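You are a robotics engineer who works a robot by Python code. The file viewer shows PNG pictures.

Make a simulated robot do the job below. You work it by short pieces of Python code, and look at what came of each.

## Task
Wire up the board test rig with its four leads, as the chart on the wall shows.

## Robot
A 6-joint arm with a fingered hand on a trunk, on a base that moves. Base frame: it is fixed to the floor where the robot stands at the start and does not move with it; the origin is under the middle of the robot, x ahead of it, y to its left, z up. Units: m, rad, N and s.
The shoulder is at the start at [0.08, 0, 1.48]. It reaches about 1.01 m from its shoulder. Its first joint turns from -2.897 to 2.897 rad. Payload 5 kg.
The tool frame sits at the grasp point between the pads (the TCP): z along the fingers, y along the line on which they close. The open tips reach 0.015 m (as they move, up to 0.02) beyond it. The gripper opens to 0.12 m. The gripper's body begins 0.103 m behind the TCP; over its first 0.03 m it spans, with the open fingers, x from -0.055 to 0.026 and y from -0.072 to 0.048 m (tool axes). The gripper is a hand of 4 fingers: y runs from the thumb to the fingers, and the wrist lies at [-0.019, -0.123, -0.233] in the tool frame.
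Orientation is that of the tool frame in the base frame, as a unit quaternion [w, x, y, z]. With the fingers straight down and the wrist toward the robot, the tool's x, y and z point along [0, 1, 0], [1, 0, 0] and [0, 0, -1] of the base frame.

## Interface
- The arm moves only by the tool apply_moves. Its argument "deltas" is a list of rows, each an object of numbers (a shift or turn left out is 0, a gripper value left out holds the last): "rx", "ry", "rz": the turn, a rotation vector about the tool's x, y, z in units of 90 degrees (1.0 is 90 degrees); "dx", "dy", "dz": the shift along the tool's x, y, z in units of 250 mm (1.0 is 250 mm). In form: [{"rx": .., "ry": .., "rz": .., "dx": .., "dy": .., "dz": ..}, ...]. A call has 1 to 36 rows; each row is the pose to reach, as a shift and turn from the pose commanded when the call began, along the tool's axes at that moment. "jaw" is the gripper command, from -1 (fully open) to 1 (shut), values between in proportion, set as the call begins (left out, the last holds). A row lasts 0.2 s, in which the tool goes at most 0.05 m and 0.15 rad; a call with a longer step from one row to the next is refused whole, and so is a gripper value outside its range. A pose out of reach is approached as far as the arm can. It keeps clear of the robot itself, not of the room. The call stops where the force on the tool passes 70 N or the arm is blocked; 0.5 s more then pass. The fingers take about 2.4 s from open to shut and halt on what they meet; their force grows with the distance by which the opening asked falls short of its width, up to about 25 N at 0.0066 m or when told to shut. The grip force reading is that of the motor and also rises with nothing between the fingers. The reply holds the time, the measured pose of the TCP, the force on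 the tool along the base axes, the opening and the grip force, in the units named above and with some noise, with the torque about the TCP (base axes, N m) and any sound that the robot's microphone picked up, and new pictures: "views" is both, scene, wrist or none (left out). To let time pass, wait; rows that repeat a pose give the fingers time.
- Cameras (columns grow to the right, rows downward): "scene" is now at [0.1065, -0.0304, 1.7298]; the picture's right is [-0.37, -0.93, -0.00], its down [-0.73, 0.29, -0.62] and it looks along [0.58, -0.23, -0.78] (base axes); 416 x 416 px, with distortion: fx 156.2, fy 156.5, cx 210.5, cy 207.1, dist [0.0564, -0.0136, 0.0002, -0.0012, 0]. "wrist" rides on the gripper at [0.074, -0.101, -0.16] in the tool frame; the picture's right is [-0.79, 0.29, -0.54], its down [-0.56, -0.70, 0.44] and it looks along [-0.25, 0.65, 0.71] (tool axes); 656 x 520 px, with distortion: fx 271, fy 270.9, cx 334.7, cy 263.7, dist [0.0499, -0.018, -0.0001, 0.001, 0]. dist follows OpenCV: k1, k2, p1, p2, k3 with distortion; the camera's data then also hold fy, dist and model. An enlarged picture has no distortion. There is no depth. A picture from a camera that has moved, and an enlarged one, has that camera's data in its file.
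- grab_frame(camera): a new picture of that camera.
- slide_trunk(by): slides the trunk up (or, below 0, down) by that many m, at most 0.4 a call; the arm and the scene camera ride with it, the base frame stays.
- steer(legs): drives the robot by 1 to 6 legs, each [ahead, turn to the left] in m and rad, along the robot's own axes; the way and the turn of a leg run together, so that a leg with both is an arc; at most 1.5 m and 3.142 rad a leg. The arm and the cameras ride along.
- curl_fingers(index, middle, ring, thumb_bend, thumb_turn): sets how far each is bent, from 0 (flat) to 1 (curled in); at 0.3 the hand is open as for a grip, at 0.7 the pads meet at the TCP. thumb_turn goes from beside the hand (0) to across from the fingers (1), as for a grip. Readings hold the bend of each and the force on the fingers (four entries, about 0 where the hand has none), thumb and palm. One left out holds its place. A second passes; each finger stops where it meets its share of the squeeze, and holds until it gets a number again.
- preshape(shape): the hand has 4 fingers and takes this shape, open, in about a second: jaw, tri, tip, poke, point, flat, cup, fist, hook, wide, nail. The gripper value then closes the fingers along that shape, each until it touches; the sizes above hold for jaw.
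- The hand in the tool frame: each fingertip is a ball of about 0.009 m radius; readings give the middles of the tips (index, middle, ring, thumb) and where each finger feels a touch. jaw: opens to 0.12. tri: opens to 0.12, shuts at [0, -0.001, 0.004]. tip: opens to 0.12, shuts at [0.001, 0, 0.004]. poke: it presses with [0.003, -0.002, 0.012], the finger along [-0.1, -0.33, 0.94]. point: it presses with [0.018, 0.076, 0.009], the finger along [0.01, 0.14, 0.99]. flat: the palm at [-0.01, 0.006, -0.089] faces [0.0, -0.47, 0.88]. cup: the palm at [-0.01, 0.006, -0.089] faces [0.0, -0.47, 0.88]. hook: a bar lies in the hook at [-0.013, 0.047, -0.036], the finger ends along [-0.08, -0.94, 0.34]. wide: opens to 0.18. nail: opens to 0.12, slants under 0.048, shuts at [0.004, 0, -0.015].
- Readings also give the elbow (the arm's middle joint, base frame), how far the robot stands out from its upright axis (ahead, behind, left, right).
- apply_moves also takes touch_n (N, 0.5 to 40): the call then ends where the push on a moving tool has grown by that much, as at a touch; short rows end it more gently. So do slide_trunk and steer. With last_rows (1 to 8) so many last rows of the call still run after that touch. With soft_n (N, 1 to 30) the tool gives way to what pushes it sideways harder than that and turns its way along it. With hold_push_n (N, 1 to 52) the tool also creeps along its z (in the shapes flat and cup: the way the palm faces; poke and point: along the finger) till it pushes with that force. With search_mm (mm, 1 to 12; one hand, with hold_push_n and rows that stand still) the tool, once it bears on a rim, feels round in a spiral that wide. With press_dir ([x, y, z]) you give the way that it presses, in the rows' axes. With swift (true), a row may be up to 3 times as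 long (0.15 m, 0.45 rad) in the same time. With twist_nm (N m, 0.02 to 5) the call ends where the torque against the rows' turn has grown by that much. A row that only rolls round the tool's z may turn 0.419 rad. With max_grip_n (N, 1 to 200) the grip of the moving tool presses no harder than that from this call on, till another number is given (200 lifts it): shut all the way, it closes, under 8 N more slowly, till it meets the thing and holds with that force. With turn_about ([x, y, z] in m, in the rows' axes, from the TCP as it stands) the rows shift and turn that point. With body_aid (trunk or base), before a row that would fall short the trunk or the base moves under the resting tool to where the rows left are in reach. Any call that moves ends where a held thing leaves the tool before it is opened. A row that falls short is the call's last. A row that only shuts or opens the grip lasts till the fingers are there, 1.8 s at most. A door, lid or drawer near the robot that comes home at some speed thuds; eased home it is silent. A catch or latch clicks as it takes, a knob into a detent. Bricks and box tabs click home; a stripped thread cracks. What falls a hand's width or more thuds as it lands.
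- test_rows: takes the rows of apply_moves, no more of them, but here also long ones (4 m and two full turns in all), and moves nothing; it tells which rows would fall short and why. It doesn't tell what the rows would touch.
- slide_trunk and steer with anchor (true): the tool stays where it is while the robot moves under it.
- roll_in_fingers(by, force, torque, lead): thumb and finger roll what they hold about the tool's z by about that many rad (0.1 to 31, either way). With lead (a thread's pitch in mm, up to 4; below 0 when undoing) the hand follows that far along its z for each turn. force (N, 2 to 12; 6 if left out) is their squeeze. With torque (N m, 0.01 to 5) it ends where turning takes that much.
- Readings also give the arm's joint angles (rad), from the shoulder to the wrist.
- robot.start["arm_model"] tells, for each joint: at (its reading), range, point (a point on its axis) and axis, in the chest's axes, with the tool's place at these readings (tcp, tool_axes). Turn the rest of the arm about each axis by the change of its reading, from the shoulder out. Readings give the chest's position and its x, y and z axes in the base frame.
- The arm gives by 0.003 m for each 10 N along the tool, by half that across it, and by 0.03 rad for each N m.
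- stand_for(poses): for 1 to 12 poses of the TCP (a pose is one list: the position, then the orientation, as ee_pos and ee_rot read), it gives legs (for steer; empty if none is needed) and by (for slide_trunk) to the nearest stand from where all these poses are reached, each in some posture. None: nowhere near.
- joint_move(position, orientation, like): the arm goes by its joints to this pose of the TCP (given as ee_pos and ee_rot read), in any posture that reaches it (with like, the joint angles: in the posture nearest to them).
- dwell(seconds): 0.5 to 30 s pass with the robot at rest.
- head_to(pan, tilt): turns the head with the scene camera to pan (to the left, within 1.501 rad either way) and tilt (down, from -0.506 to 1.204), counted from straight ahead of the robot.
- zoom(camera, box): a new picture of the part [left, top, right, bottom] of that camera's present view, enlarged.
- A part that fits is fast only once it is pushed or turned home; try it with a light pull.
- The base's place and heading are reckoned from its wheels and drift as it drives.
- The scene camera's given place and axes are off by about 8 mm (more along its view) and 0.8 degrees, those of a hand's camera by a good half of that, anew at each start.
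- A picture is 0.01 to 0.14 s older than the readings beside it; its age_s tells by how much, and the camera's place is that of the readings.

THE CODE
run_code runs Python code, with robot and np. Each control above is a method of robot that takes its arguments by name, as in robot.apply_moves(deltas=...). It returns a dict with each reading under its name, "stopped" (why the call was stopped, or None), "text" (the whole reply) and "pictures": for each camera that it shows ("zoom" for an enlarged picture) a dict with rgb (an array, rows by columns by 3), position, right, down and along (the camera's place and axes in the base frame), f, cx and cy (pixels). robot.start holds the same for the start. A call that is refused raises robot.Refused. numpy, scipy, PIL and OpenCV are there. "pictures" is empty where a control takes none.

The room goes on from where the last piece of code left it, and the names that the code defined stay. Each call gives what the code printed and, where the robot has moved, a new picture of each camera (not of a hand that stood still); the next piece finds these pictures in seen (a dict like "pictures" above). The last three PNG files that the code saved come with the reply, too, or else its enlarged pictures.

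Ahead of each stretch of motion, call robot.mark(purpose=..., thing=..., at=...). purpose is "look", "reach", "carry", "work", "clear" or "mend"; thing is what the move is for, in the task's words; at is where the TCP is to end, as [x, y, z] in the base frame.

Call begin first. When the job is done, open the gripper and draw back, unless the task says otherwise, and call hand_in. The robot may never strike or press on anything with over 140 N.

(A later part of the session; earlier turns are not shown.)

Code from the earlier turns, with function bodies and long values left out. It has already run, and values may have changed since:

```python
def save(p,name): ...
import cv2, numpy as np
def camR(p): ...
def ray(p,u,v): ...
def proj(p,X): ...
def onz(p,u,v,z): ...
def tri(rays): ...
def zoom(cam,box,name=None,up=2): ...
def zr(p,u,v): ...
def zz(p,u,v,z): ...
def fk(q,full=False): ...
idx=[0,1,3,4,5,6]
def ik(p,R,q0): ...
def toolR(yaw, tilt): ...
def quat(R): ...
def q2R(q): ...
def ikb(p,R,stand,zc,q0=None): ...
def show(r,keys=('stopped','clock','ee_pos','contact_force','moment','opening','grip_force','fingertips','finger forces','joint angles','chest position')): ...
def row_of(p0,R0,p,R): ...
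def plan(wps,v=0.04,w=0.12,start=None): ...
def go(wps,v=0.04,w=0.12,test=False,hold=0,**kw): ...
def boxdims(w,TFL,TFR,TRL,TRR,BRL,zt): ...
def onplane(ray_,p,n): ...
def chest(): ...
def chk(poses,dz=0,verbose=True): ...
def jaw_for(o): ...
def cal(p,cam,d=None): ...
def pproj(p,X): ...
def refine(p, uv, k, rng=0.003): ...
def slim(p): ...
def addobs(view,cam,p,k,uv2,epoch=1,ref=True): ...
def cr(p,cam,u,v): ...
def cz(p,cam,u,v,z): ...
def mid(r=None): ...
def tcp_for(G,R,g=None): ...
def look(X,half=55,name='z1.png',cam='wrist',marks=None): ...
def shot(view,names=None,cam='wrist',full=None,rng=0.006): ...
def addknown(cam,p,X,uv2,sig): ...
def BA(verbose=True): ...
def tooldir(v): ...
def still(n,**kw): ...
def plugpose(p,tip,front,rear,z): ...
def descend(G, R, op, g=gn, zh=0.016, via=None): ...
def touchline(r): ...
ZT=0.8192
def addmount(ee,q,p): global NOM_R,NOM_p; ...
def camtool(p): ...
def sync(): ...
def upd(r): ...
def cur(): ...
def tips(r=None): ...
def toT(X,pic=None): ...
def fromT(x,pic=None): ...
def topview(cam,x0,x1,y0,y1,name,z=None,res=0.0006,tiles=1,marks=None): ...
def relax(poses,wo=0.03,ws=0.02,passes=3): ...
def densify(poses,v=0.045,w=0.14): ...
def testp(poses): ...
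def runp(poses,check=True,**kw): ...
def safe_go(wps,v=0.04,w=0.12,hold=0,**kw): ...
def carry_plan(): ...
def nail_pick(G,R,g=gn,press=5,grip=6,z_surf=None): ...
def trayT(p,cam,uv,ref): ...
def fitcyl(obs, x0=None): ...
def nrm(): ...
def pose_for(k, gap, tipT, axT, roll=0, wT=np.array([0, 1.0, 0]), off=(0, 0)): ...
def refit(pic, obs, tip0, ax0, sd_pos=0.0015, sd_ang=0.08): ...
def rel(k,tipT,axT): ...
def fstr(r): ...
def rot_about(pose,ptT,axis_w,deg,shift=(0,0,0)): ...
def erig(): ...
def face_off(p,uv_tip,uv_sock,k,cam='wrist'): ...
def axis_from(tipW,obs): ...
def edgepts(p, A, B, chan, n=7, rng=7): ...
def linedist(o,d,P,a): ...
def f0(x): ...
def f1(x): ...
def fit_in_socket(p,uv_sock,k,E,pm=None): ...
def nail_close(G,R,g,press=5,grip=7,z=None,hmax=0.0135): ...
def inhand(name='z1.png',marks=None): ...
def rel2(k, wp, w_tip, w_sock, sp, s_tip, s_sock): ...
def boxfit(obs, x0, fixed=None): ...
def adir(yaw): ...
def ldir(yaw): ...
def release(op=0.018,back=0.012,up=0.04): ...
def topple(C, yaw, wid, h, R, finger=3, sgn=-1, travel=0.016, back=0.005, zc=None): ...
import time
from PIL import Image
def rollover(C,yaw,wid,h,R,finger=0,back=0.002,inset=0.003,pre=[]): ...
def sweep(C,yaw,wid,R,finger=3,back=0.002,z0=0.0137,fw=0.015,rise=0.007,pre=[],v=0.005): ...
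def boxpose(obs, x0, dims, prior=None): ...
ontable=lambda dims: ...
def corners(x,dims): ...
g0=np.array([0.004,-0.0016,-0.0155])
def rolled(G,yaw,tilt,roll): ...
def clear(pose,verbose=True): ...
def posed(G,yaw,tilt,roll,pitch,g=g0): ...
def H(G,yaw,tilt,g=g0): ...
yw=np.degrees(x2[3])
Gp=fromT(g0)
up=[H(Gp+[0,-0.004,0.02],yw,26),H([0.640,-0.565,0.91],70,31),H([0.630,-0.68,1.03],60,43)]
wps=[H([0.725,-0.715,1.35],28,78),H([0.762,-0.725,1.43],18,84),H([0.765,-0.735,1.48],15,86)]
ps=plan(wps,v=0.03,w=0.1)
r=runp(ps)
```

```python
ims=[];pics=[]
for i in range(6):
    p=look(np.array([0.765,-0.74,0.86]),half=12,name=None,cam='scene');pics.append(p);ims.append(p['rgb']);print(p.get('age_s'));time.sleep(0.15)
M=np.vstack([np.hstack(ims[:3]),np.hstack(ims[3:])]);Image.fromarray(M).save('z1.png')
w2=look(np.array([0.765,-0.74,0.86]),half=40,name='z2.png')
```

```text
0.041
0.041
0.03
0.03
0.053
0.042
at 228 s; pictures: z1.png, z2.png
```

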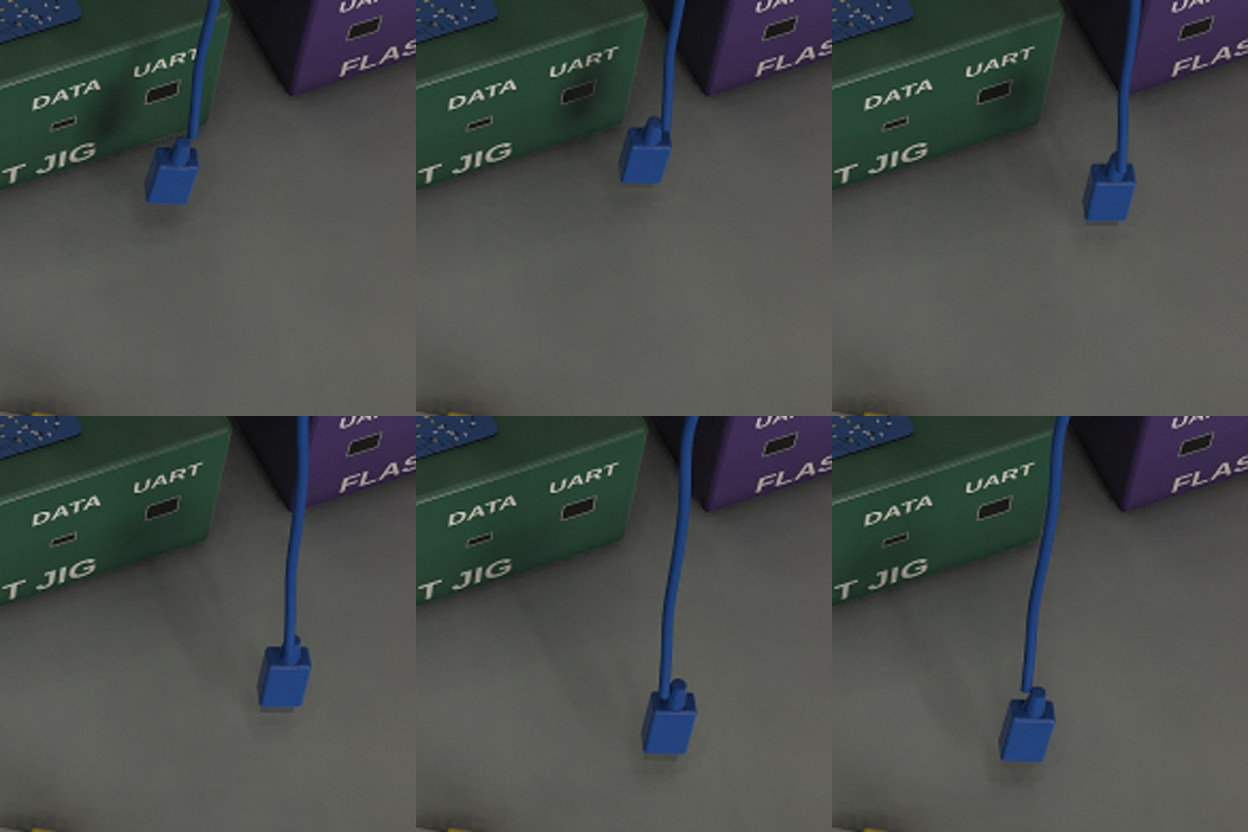

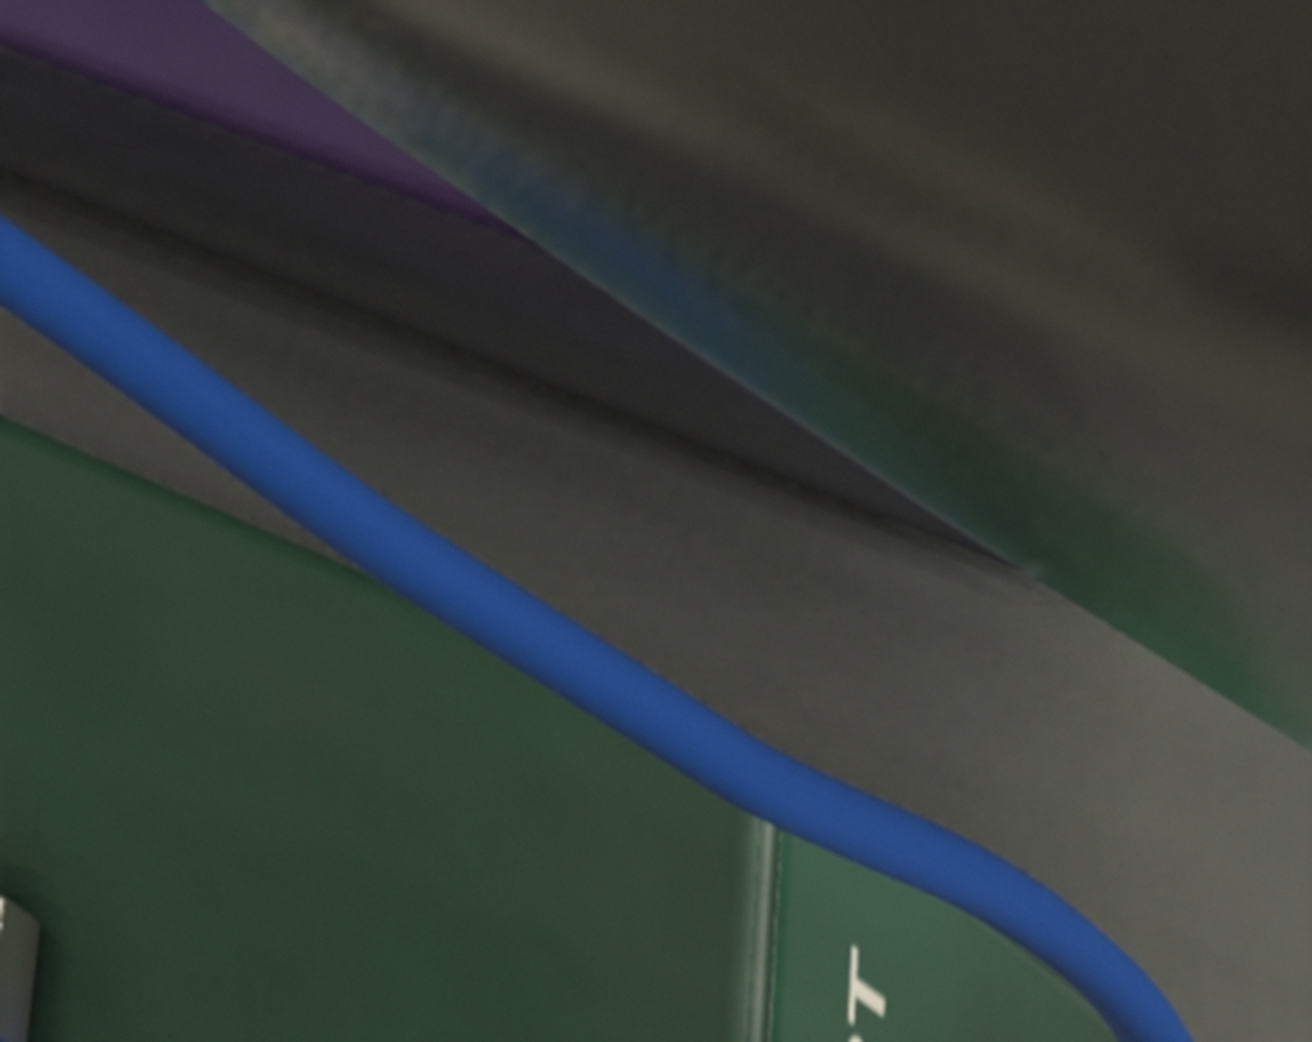

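```python
pts=np.array([(177,150),(234,137),(281,168),(289,237),(258,281),(201,291)],float)
top=fromT(g0)-adir(15)*0.02
for z in (0.86,0.88,0.90):
    P=np.array([cz(pics[0],'scene',2*u,2*v,z) for u,v in pts])[:,:2]
    A=np.c_[2*P,np.ones(6)];s=np.linalg.lstsq(A,(P**2).sum(1),rcond=None)[0];print(z,s[:2],np.sqrt(s[2]+s[:2]@s[:2]),top)
a=cz(pics[0],'scene',2*155,2*152,0.88);b=cz(pics[0],'scene',2*198,2*152,0.88);print('wide dir',np.degrees(np.arctan2(*(a-b)[[1,0]])))
from scipy.interpolate import CubicSpline
def curve(P):
    P=np.array(P,float);s=np.r_[0,np.cumsum(np.linalg.norm(np.diff(P,axis=0),axis=1))];cs=CubicSpline(s,P,bc_type='natural')
    ss=np.linspace(0,s[-1],400);Q=cs(ss);s2=np.r_[0,np.cumsum(np.linalg.norm(np.diff(Q,axis=0),axis=1))]
    return (lambda x:np.array([np.interp(x,s2,Q[:,0]),np.interp(x,s2,Q[:,1])])),s2[-1]
cv,Lc=curve([(0.765,-0.912),(0.70,-0.918),(0.635,-0.922),(0.585,-0.885),(0.572,-0.80),(0.585,-0.70),(0.612,-0.62),(0.66,-0.485)]);print(Lc)
def layH(s,yaw,tilt,h0=0.665):
    c=cv(s);return H([*(c+adir(yaw)[:2]*0.02),ZT+h0-s],yaw,tilt)
lay=[H([*(cv(0)+adir(40)[:2]*0.02),1.48],40,85)]+[layH(s,ya,tl) for s,ya,tl in ((0.1,42,80),(0.17,50,74),(0.24,58,66),(0.32,66,56),(0.40,70,46),(0.48,70,36))]
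ps=plan(lay,v=0.03,w=0.1);chk(ps);print(testp(ps))
```

```text
0.86 [ 0.7632 -0.7405] 0.032728957934492806 [ 0.7449 -0.7419  1.4794]
0.88 [ 0.7536 -0.7322] 0.031943432699422236 [ 0.7449 -0.7419  1.4794]
0.9 [ 0.744  -0.7239] 0.03115790746434534 [ 0.7449 -0.7419  1.4794]
wide dir 66.06385377414655
0.6107495962962726
n 30 worst 0.0244 min [ 1.04 -0.03  1.42  0.72 -2.01 -0.27] max [ 1.49  0.97  2.3   1.47 -1.39  1.4 ] end [ 1.18 -0.03  2.1   0.92 -1.86 -0.27]
would fall short: row 20, 21, 22, 23, 24, 25, 26 (row 20: joint 5 at its end (1 is at the shoulder); short by 0.021 m and 0.052 rad; another posture of the arm reaches the last pose; with body_aid the robot looks for a place from which the rows are in reach)
at 232 s; pictures: scene, wrist
```

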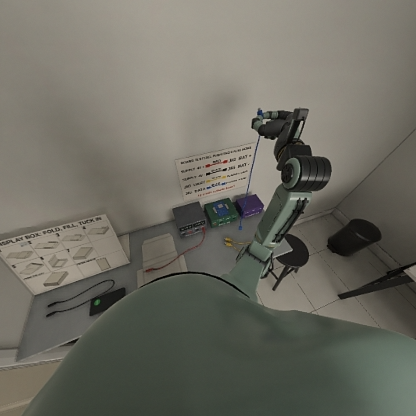

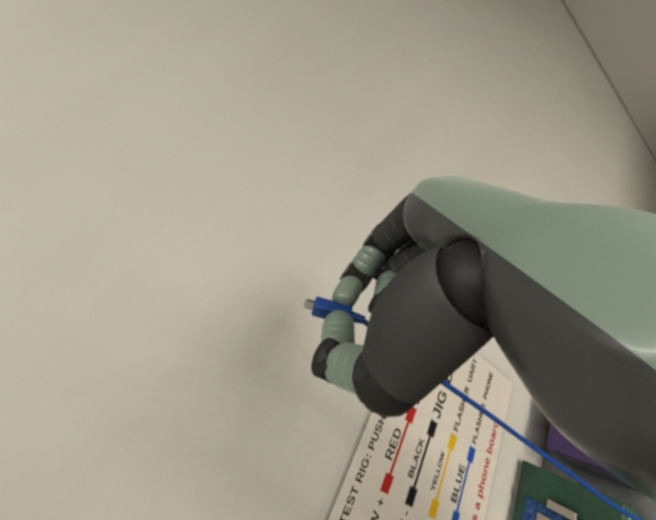

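```python
off=adir(40)[:2]*0.018
ps=plan([H([*(cv(0)+off),1.478],40,85)],v=0.024,w=0.06)
ps+=plan([H([*(cv(0.006)+off),ZT+0.641],40,85),H([*(cv(0.045)+off),ZT+0.624],40,84),H([*(cv(0.09)+off),ZT+0.576],41,82),H([*(cv(0.14)+off),ZT+0.524],44,80)],v=0.014,w=0.06,start=ps[-1]);print(len(ps));chk(ps)
robot.mark(purpose='carry',thing='blue lead (lay the wide plug flat before PHONE)',at=[float(x) for x in ps[-1][0]])
r=runp(ps);show(r,('stopped','opening','finger forces','contact_force'));print(touchline(r),fromT(g0))
s4=look(np.array([0.74,-0.90,0.83]),half=18,name='z3.png',cam='scene')
```

```text
25
n 25 worst 0.0 min [ 1.03  0.65  1.43  0.72 -1.67  0.53] max [ 1.44  0.97  2.31  1.47 -1.41  1.41] end [ 1.44  0.79  1.43  1.47 -1.67  0.53]
stopped : None
opening : 0.0029
finger forces : [3.5, 0.1, 0.1, 0.0, 3.4, 0.1]
contact_force : [-0.5, 0.3, -1.5]
['touch: [[0.0043, 0.0028, -0.0145], -, -, [0.0045, -0.0059, -0.0159]]'] [ 0.6413 -0.9082  1.3428]
at 237 s; pictures: scene, wrist, z3.png
```

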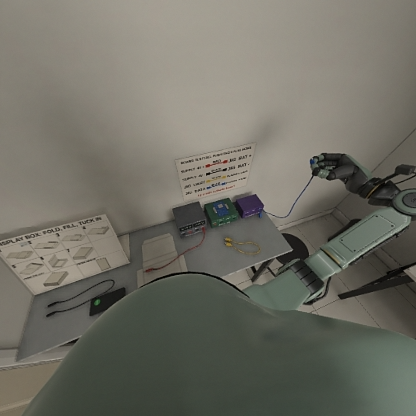

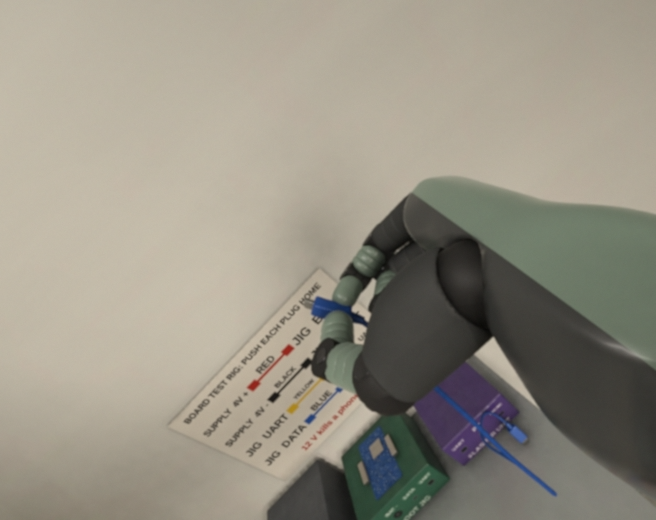

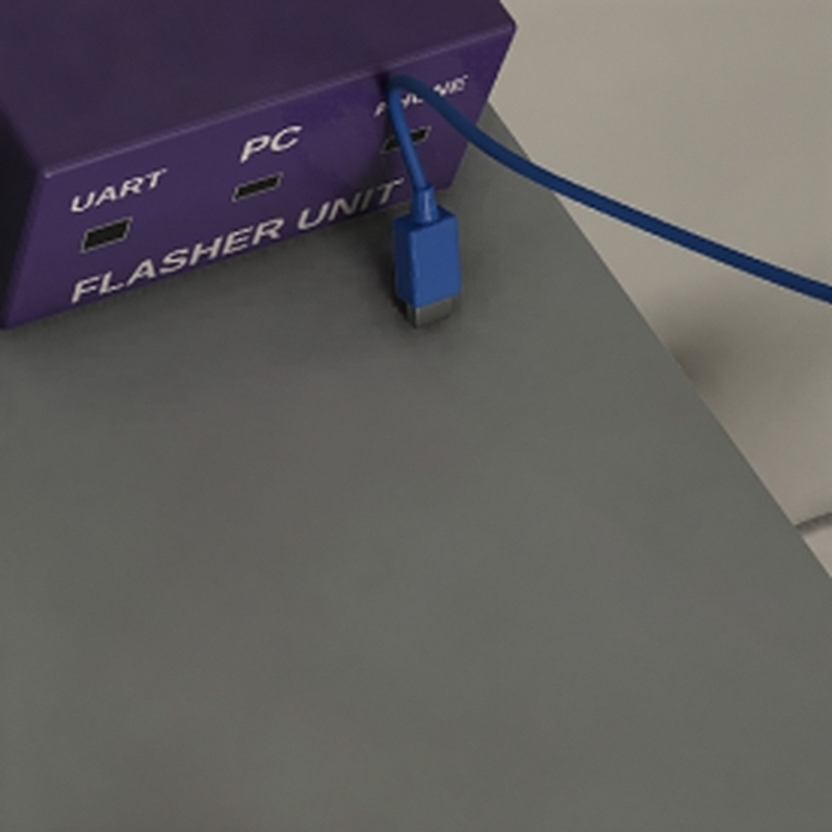

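```python
w2=zoom('wrist',[440,390,590,510],'z1.png')
print(cz(s4,'scene',433,322,ZT))
```

```text
[ 0.7699 -0.9286  0.8192]
at 237 s; pictures: z1.png
```

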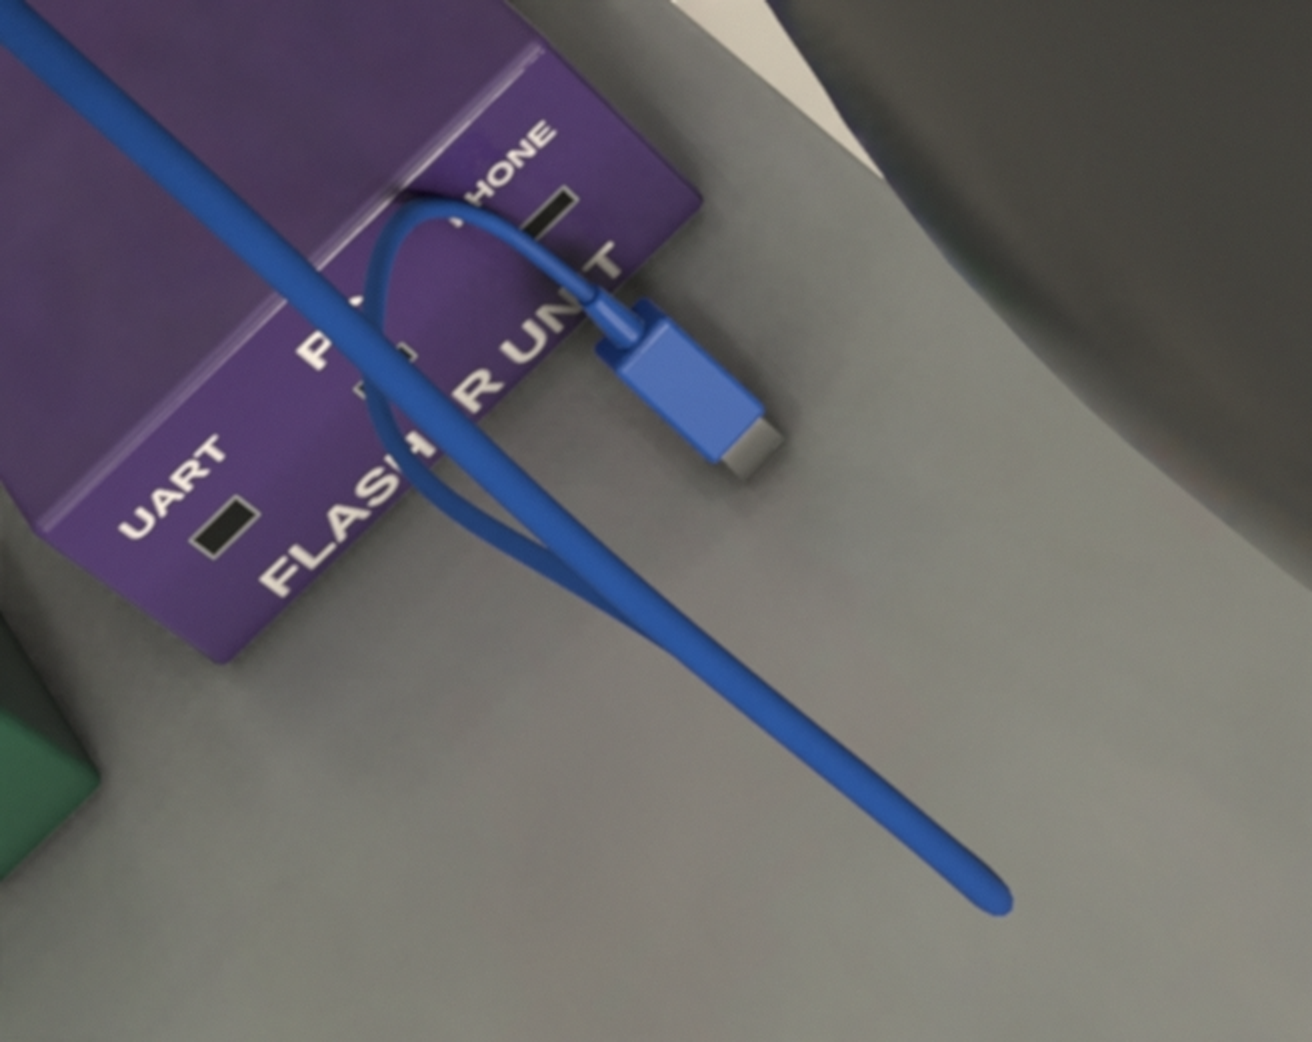

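```python
robot.mark(purpose='mend',thing='blue lead (tip the wide plug away from the box)',at=[float(x) for x in H([0.64,-0.91,ZT+0.615],43,82)[0]])
r=safe_go([H([0.640,-0.910,ZT+0.615],43,82)],v=0.016);print(fromT(g0))
s4=look(np.array([0.74,-0.92,0.83]),half=18,name='z3.png',cam='scene')
```

```text
[ 0.6408 -0.9094  1.4354]
at 239 s; pictures: scene, wrist, z3.png
```

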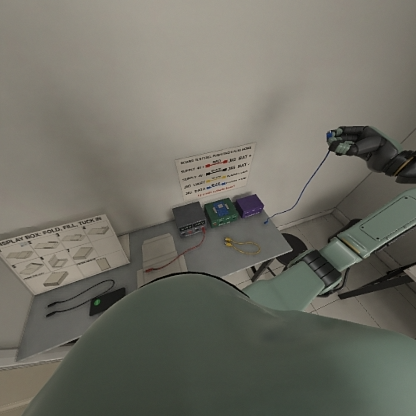

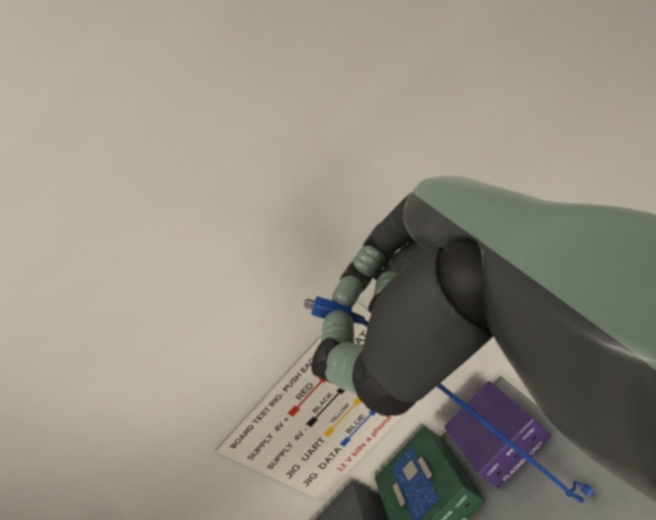

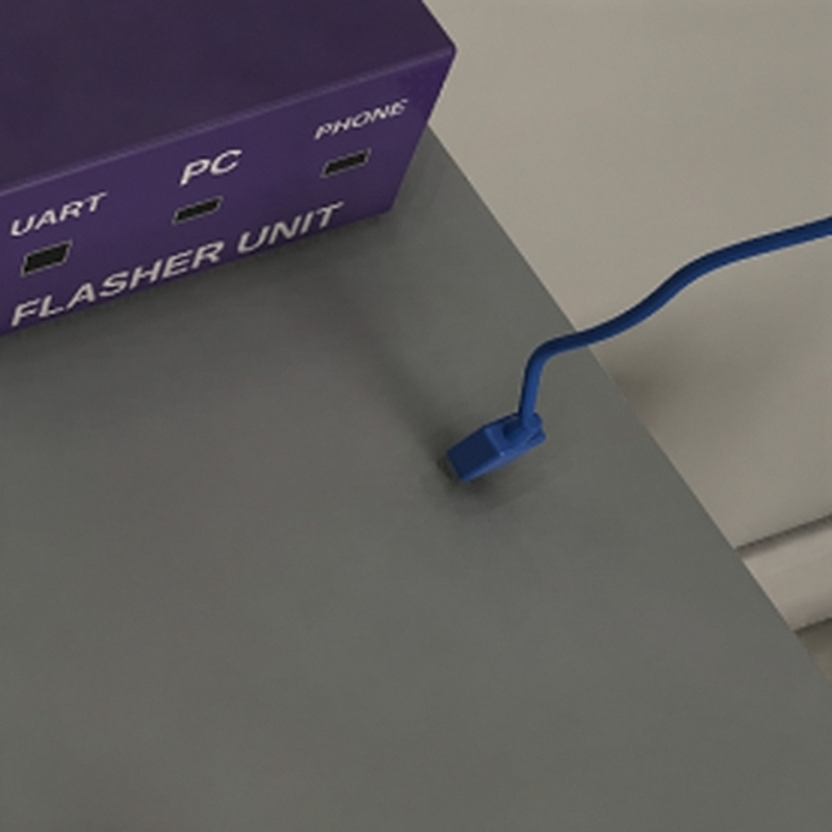

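```python
w2=zoom('wrist',[530,440,630,520],'z1.png')
s4=look(np.array([0.71,-0.93,0.85]),half=12,name='z3.png',cam='scene')
```

```text
at 240 s; pictures: z1.png, z3.png
```

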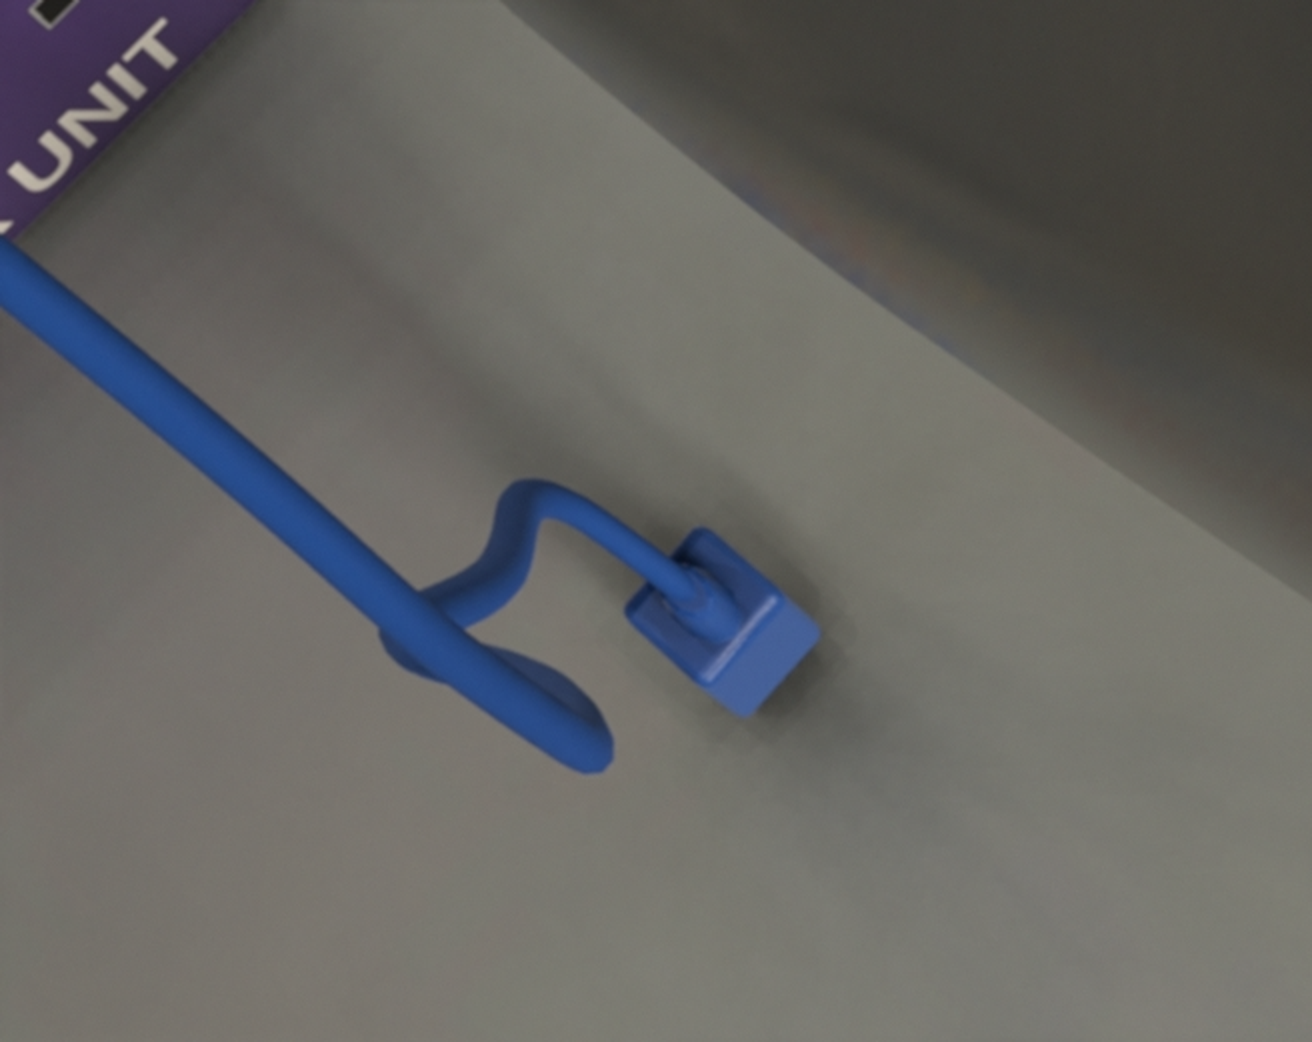

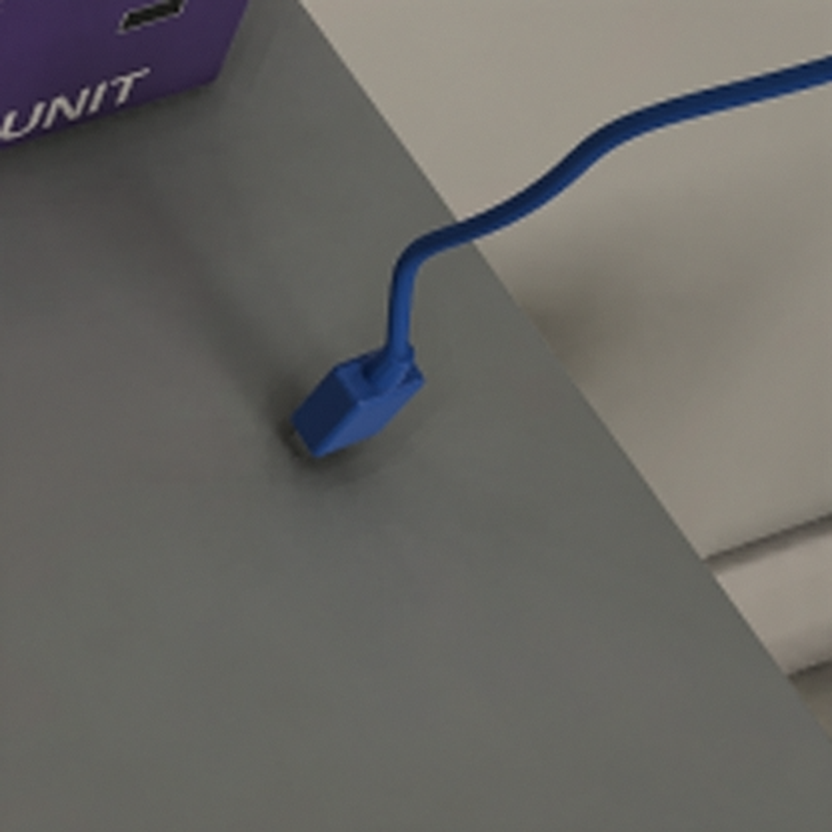

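```python
Xr,e=tri([cr(w2,'wrist',701,604),cr(s4,'scene',380,378)]);print('rear',Xr,e)
Xa,e=tri([cr(w2,'wrist',709,686),cr(s4,'scene',357,403)]);print('rear corner',Xa,e)
Xb,e=tri([cr(w2,'wrist',746,718),cr(s4,'scene',316,459)]);print('front corner',Xb,e)
Xc,e=tri([cr(w2,'wrist',781,594),cr(s4,'scene',426,379)]);print('rear corner 2',Xc,e)
Xk,e=tri([cr(w2,'wrist',530,497),cr(s4,'scene',408,255)]);print('kink',Xk,e)
print(w2['position'])
for tgt in ([0.52,-0.86,ZT+0.56],[0.50,-0.84,ZT+0.52]):
  for ya,tl in ((25,82),(35,80),(15,80),(15,70)):
    ps=plan([H(tgt,ya,tl)],v=0.02);print(tgt,ya,tl,testp(ps)[:90]);chk(ps)
```

```text
rear [ 0.7195 -0.9258  0.8547] [0.0014, 0.0014]
rear corner [ 0.7157 -0.9187  0.854 ] [0.0004, 0.0004]
front corner [ 0.7191 -0.9186  0.8302] [0.0012, 0.0012]
rear corner 2 [ 0.715  -0.9333  0.8552] [0.001, 0.001]
kink [ 0.7225 -0.9218  0.8942] [0.0008, 0.0008]
[ 0.4754 -0.9279  1.5239]
[0.52, -0.86, 1.3792] 25 82 every row is in reach
n 9 worst 0.0 min [ 1.45  0.59  1.5   1.45 -1.65  0.73] max [ 1.68  0.88  1.95  1.5  -1.63  0.88] end [ 1.68  0.59  1.95  1.45 -1.63  0.88]
[0.52, -0.86, 1.3792] 35 80 every row is in reach
n 9 worst 0.0 min [ 1.45  0.68  1.49  1.51 -1.74  0.72] max [ 1.66  0.89  1.8   1.56 -1.66  0.79] end [ 1.66  0.68  1.8   1.56 -1.74  0.79]
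[0.52, -0.86, 1.3792] 15 80 every row is in reach
n 9 worst 0.0 min [ 1.45  0.54  1.52  1.29 -1.65  0.73] max [ 1.68  0.88  2.1   1.49 -1.58  0.98] end [ 1.68  0.54  2.1   1.29 -1.58  0.98]
[0.52, -0.86, 1.3792] 15 70 every row is in reach
n 9 worst 0.0 min [ 1.45  0.62  1.52  1.21 -1.72  0.73] max [ 1.66  0.89  2.12  1.48 -1.66  0.96] end [ 1.66  0.62  2.12  1.21 -1.72  0.96]
[0.5, -0.84, 1.3392] 25 82 every row is in reach
n 11 worst 0.0 min [ 1.45  0.49  1.5   1.49 -1.65  0.72] max [ 1.73  0.88  1.98  1.5  -1.65  0.82] end [ 1.73  0.49  1.98  1.49 -1.65  0.81]
[0.5, -0.84, 1.3392] 35 80 every row is in reach
n 11 worst 0.0 min [ 1.45  0.58  1.49  1.51 -1.77  0.72] max [ 1.71  0.89  1.84  1.58 -1.66  0.75] end [ 1.71  0.58  1.84  1.58 -1.77  0.73]
[0.5, -0.84, 1.3392] 15 80 every row is in reach
n 11 worst 0.0 min [ 1.45  0.43  1.51  1.34 -1.65  0.73] max [ 1.73  0.88  2.13  1.5  -1.58  0.9 ] end [ 1.73  0.43  2.13  1.34 -1.58  0.9 ]
[0.5, -0.84, 1.3392] 15 70 every row is in reach
n 11 worst 0.0 min [ 1.45  0.51  1.51  1.24 -1.72  0.73] max [ 1.72  0.88  2.16  1.49 -1.66  0.89] end [ 1.72  0.51  2.16  1.24 -1.72  0.89]
at 240 s; pictures: scene, wrist
```

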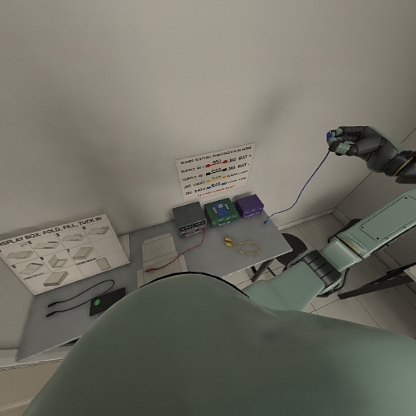

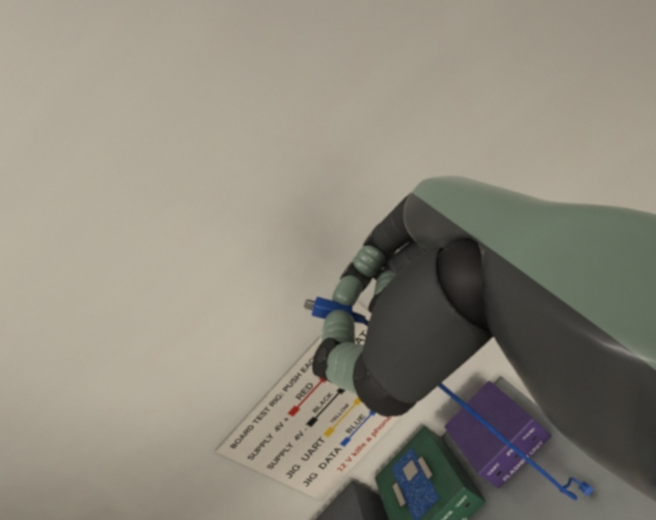

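```python
wps=[H([0.585,-0.893,ZT+0.598],38,82),H([0.542,-0.875,ZT+0.560],33,81)]
robot.mark(purpose='carry',thing='blue lead (lay the wide plug flat before PHONE)',at=[float(x) for x in wps[-1][0]])
r=safe_go(wps,v=0.014);print(fromT(g0))
w2=look(np.array([0.70,-0.925,0.84]),half=50,name='z1.png')
s4=look(np.array([0.69,-0.92,0.85]),half=14,name='z3.png',cam='scene')
```

```text
[ 0.5405 -0.8749  1.3782]
at 242 s; pictures: scene, wrist, z1.png, z3.png
```

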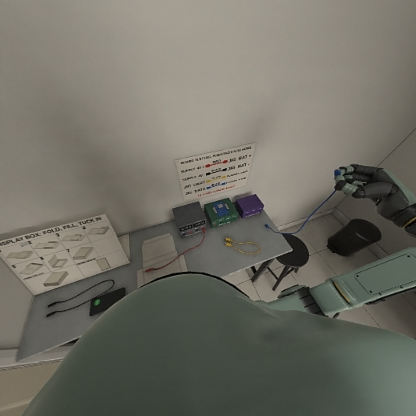

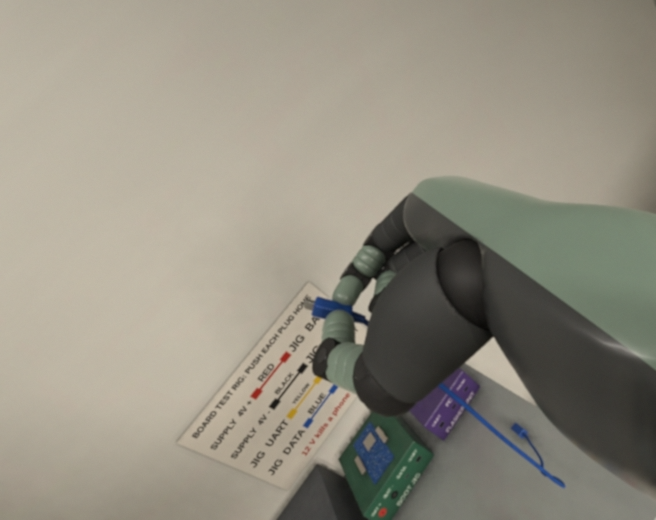

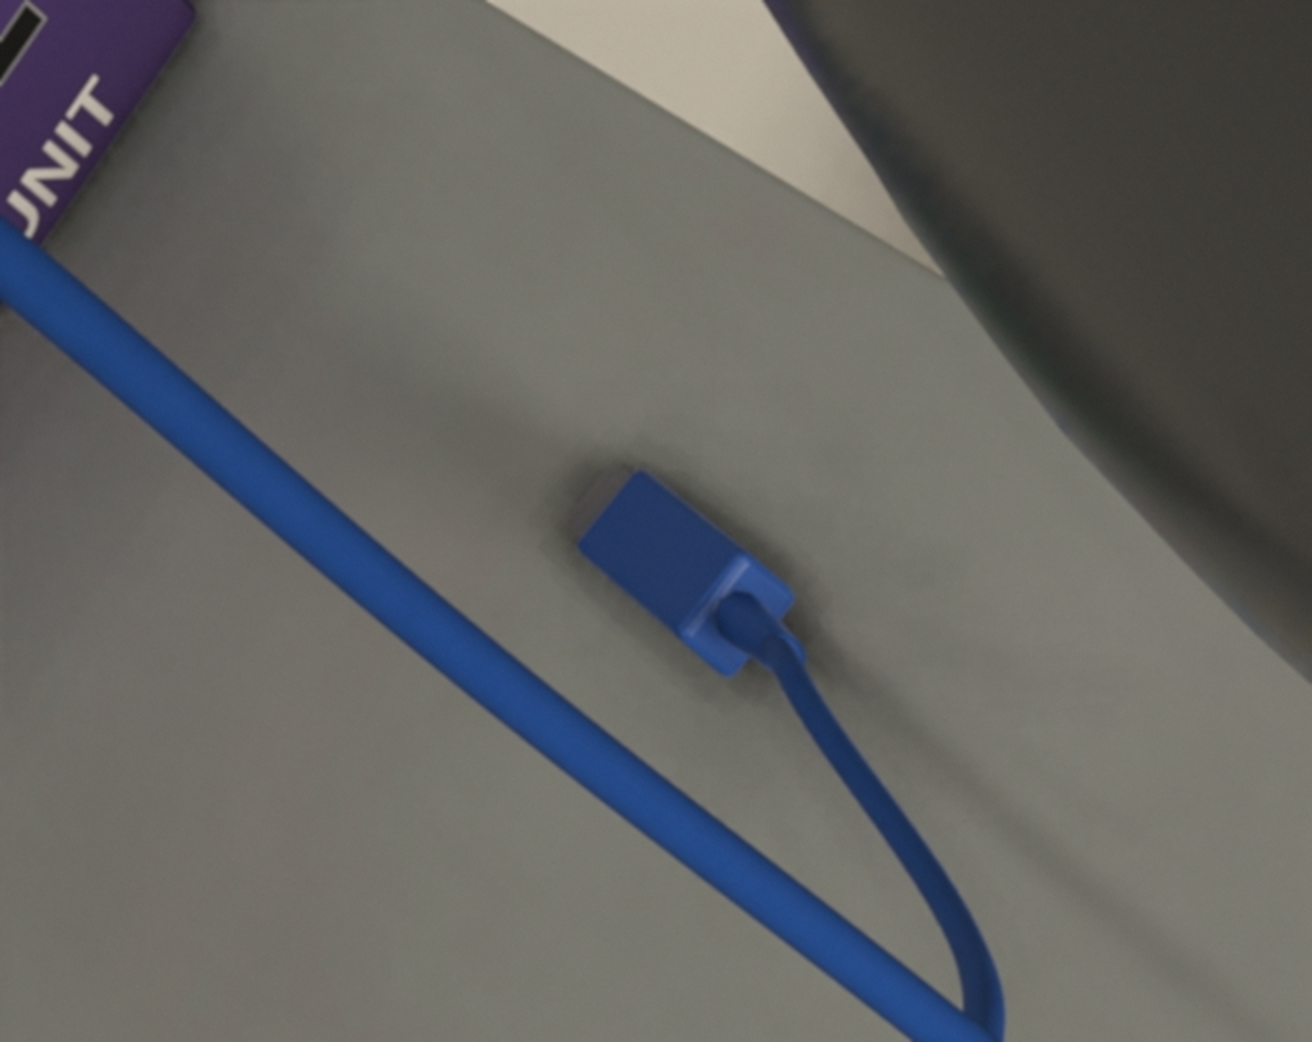

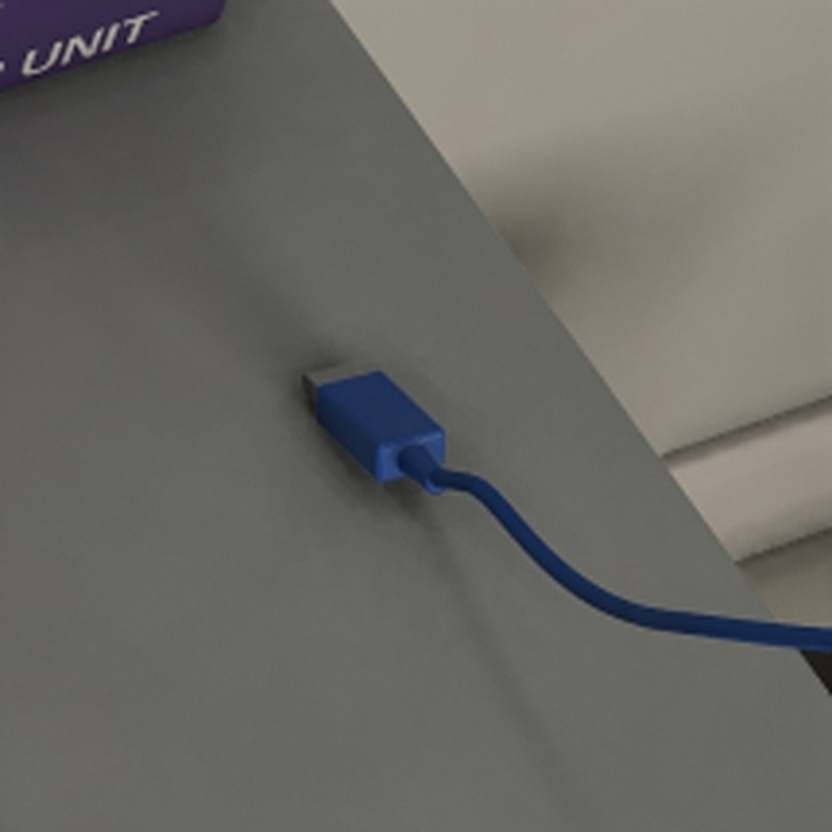

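```python
print(cz(s4,'scene',325,375,ZT+0.004))
st,zc=chest()
for X_ in ((0.66,-0.44),(0.69,-0.44),(0.66,-0.47),(0.69,-0.47),(0.66,-0.5)):
    for ya in (60,75,90,105):
        q,e=ikb(*H([*X_,ZT+0.012],ya,26),st,zc);print(X_,ya,q[idx][:2].round(2),end=' | ')
    print()
```

```text
[ 0.7174 -0.9245  0.8232]
(0.66, -0.44) 60 [ 0.6  -0.46] | (0.66, -0.44) 75 [ 0.7  -0.36] | (0.66, -0.44) 90 [ 0.73 -0.26] | (0.66, -0.44) 105 [ 0.72 -0.15] | 
(0.69, -0.44) 60 [ 0.52 -0.4 ] | (0.69, -0.44) 75 [ 0.62 -0.31] | (0.69, -0.44) 90 [ 0.66 -0.2 ] | (0.69, -0.44) 105 [ 0.66 -0.1 ] | 
(0.66, -0.47) 60 [ 0.72 -0.41] | (0.66, -0.47) 75 [ 0.79 -0.31] | (0.66, -0.47) 90 [ 0.81 -0.2 ] | (0.66, -0.47) 105 [ 0.78 -0.1 ] | 
(0.69, -0.47) 60 [ 0.63 -0.35] | (0.69, -0.47) 75 [ 0.71 -0.26] | (0.69, -0.47) 90 [ 0.73 -0.15] | (0.69, -0.47) 105 [ 0.72 -0.05] | 
(0.66, -0.5) 60 [ 0.81 -0.36] | (0.66, -0.5) 75 [ 0.86 -0.25] | (0.66, -0.5) 90 [ 0.87 -0.15] | (0.66, -0.5) 105 [ 0.84 -0.04] |
at 242 s; pictures: none, as the robot has not moved
```

```python
cv,Lc=curve([(0.718,-0.925),(0.655,-0.922),(0.598,-0.895),(0.570,-0.82),(0.572,-0.72),(0.588,-0.63),(0.630,-0.555),(0.666,-0.50),(0.675,-0.43)]);print(Lc)
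def layH(s,yaw,tilt,h0=0.645):
    c=cv(s);return H([*(c+adir(yaw)[:2]*0.018),ZT+h0-s],yaw,tilt)
lay=[layH(s,ya,tl) for s,ya,tl in ((0.16,34,80),(0.24,42,76),(0.32,52,68),(0.40,64,56),(0.47,76,42))]
ps=plan(lay,v=0.028,w=0.1);chk(ps);t=testp(ps);print(t)
if 'every row' in t:
    robot.mark(purpose='carry',thing='blue lead (lay the cord, park the small plug)',at=[0.675,-0.45,0.86])
    r=runp(ps);print(fromT(g0),r['finger forces'])
    sB=topview('scene',0.50,0.86,-1.0,-0.40,'z2.png',res=0.0005,tiles=2)
```

```text
0.6238477717971026
n 21 worst 0.0 min [ 1.15 -0.06  1.78  1.01 -1.96 -0.29] max [ 1.61  0.66  2.05  1.49 -1.62  0.77] end [ 1.15 -0.06  2.05  1.01 -1.9  -0.29]
every row is in reach
[ 0.6258 -0.5533  0.9923] [3.9, 0.1, 0.0, 0.0, 3.9, 0.1]
at 247 s; pictures: scene, wrist, z2.png
```

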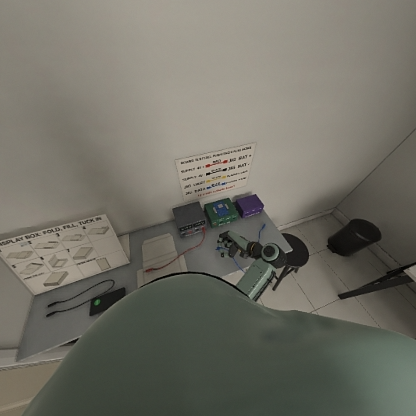

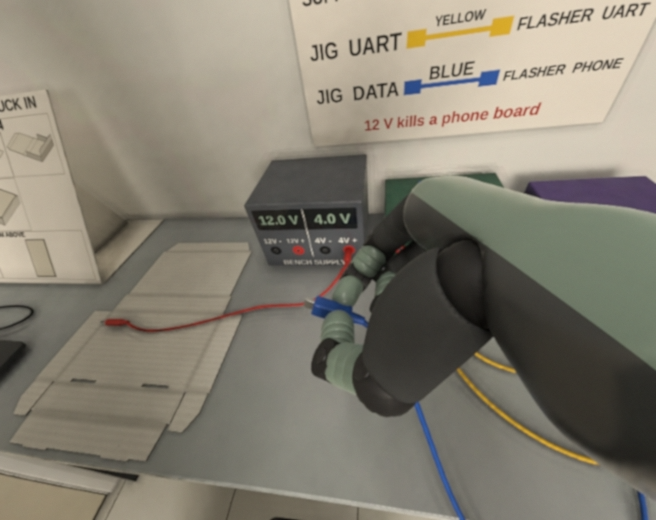

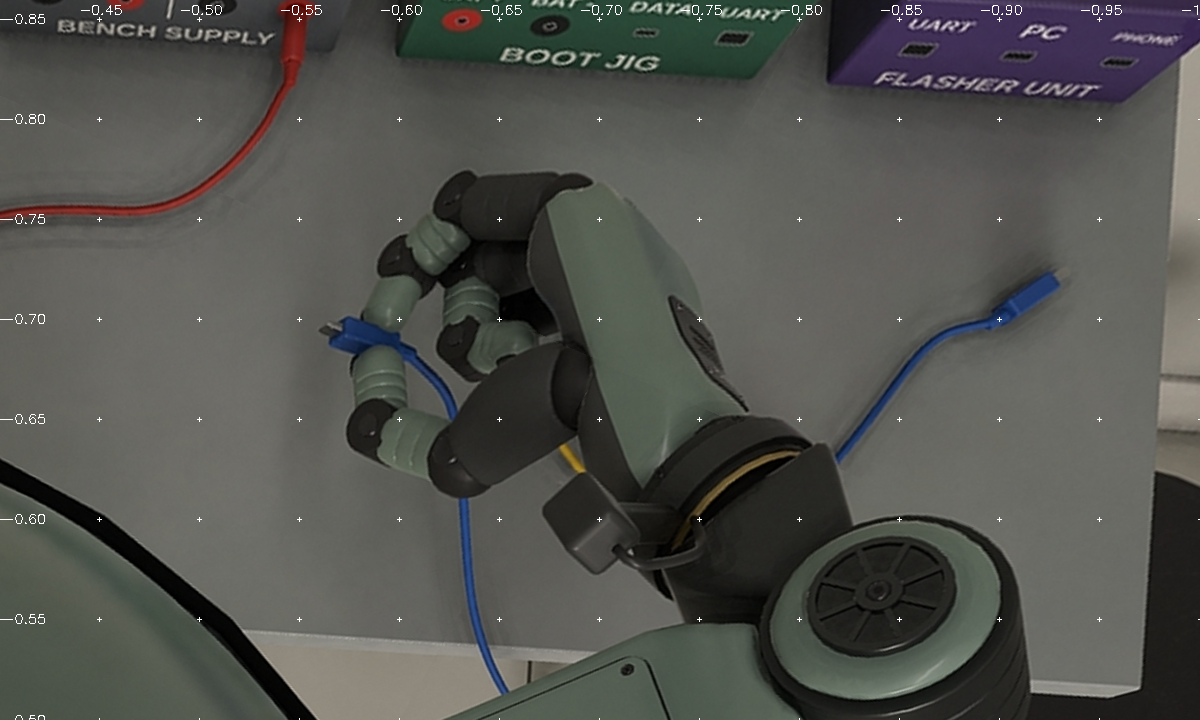

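```python
s4=look(np.array([0.70,-0.90,0.825]),half=12,name='z3.png',cam='scene')
w2=zoom('wrist',[380,330,656,520],'z1.png')
s5=look(np.array([0.58,-0.72,0.82]),half=38,name='z2.png',cam='scene')
```

```text
at 247 s; pictures: z3.png, z1.png, z2.png
```

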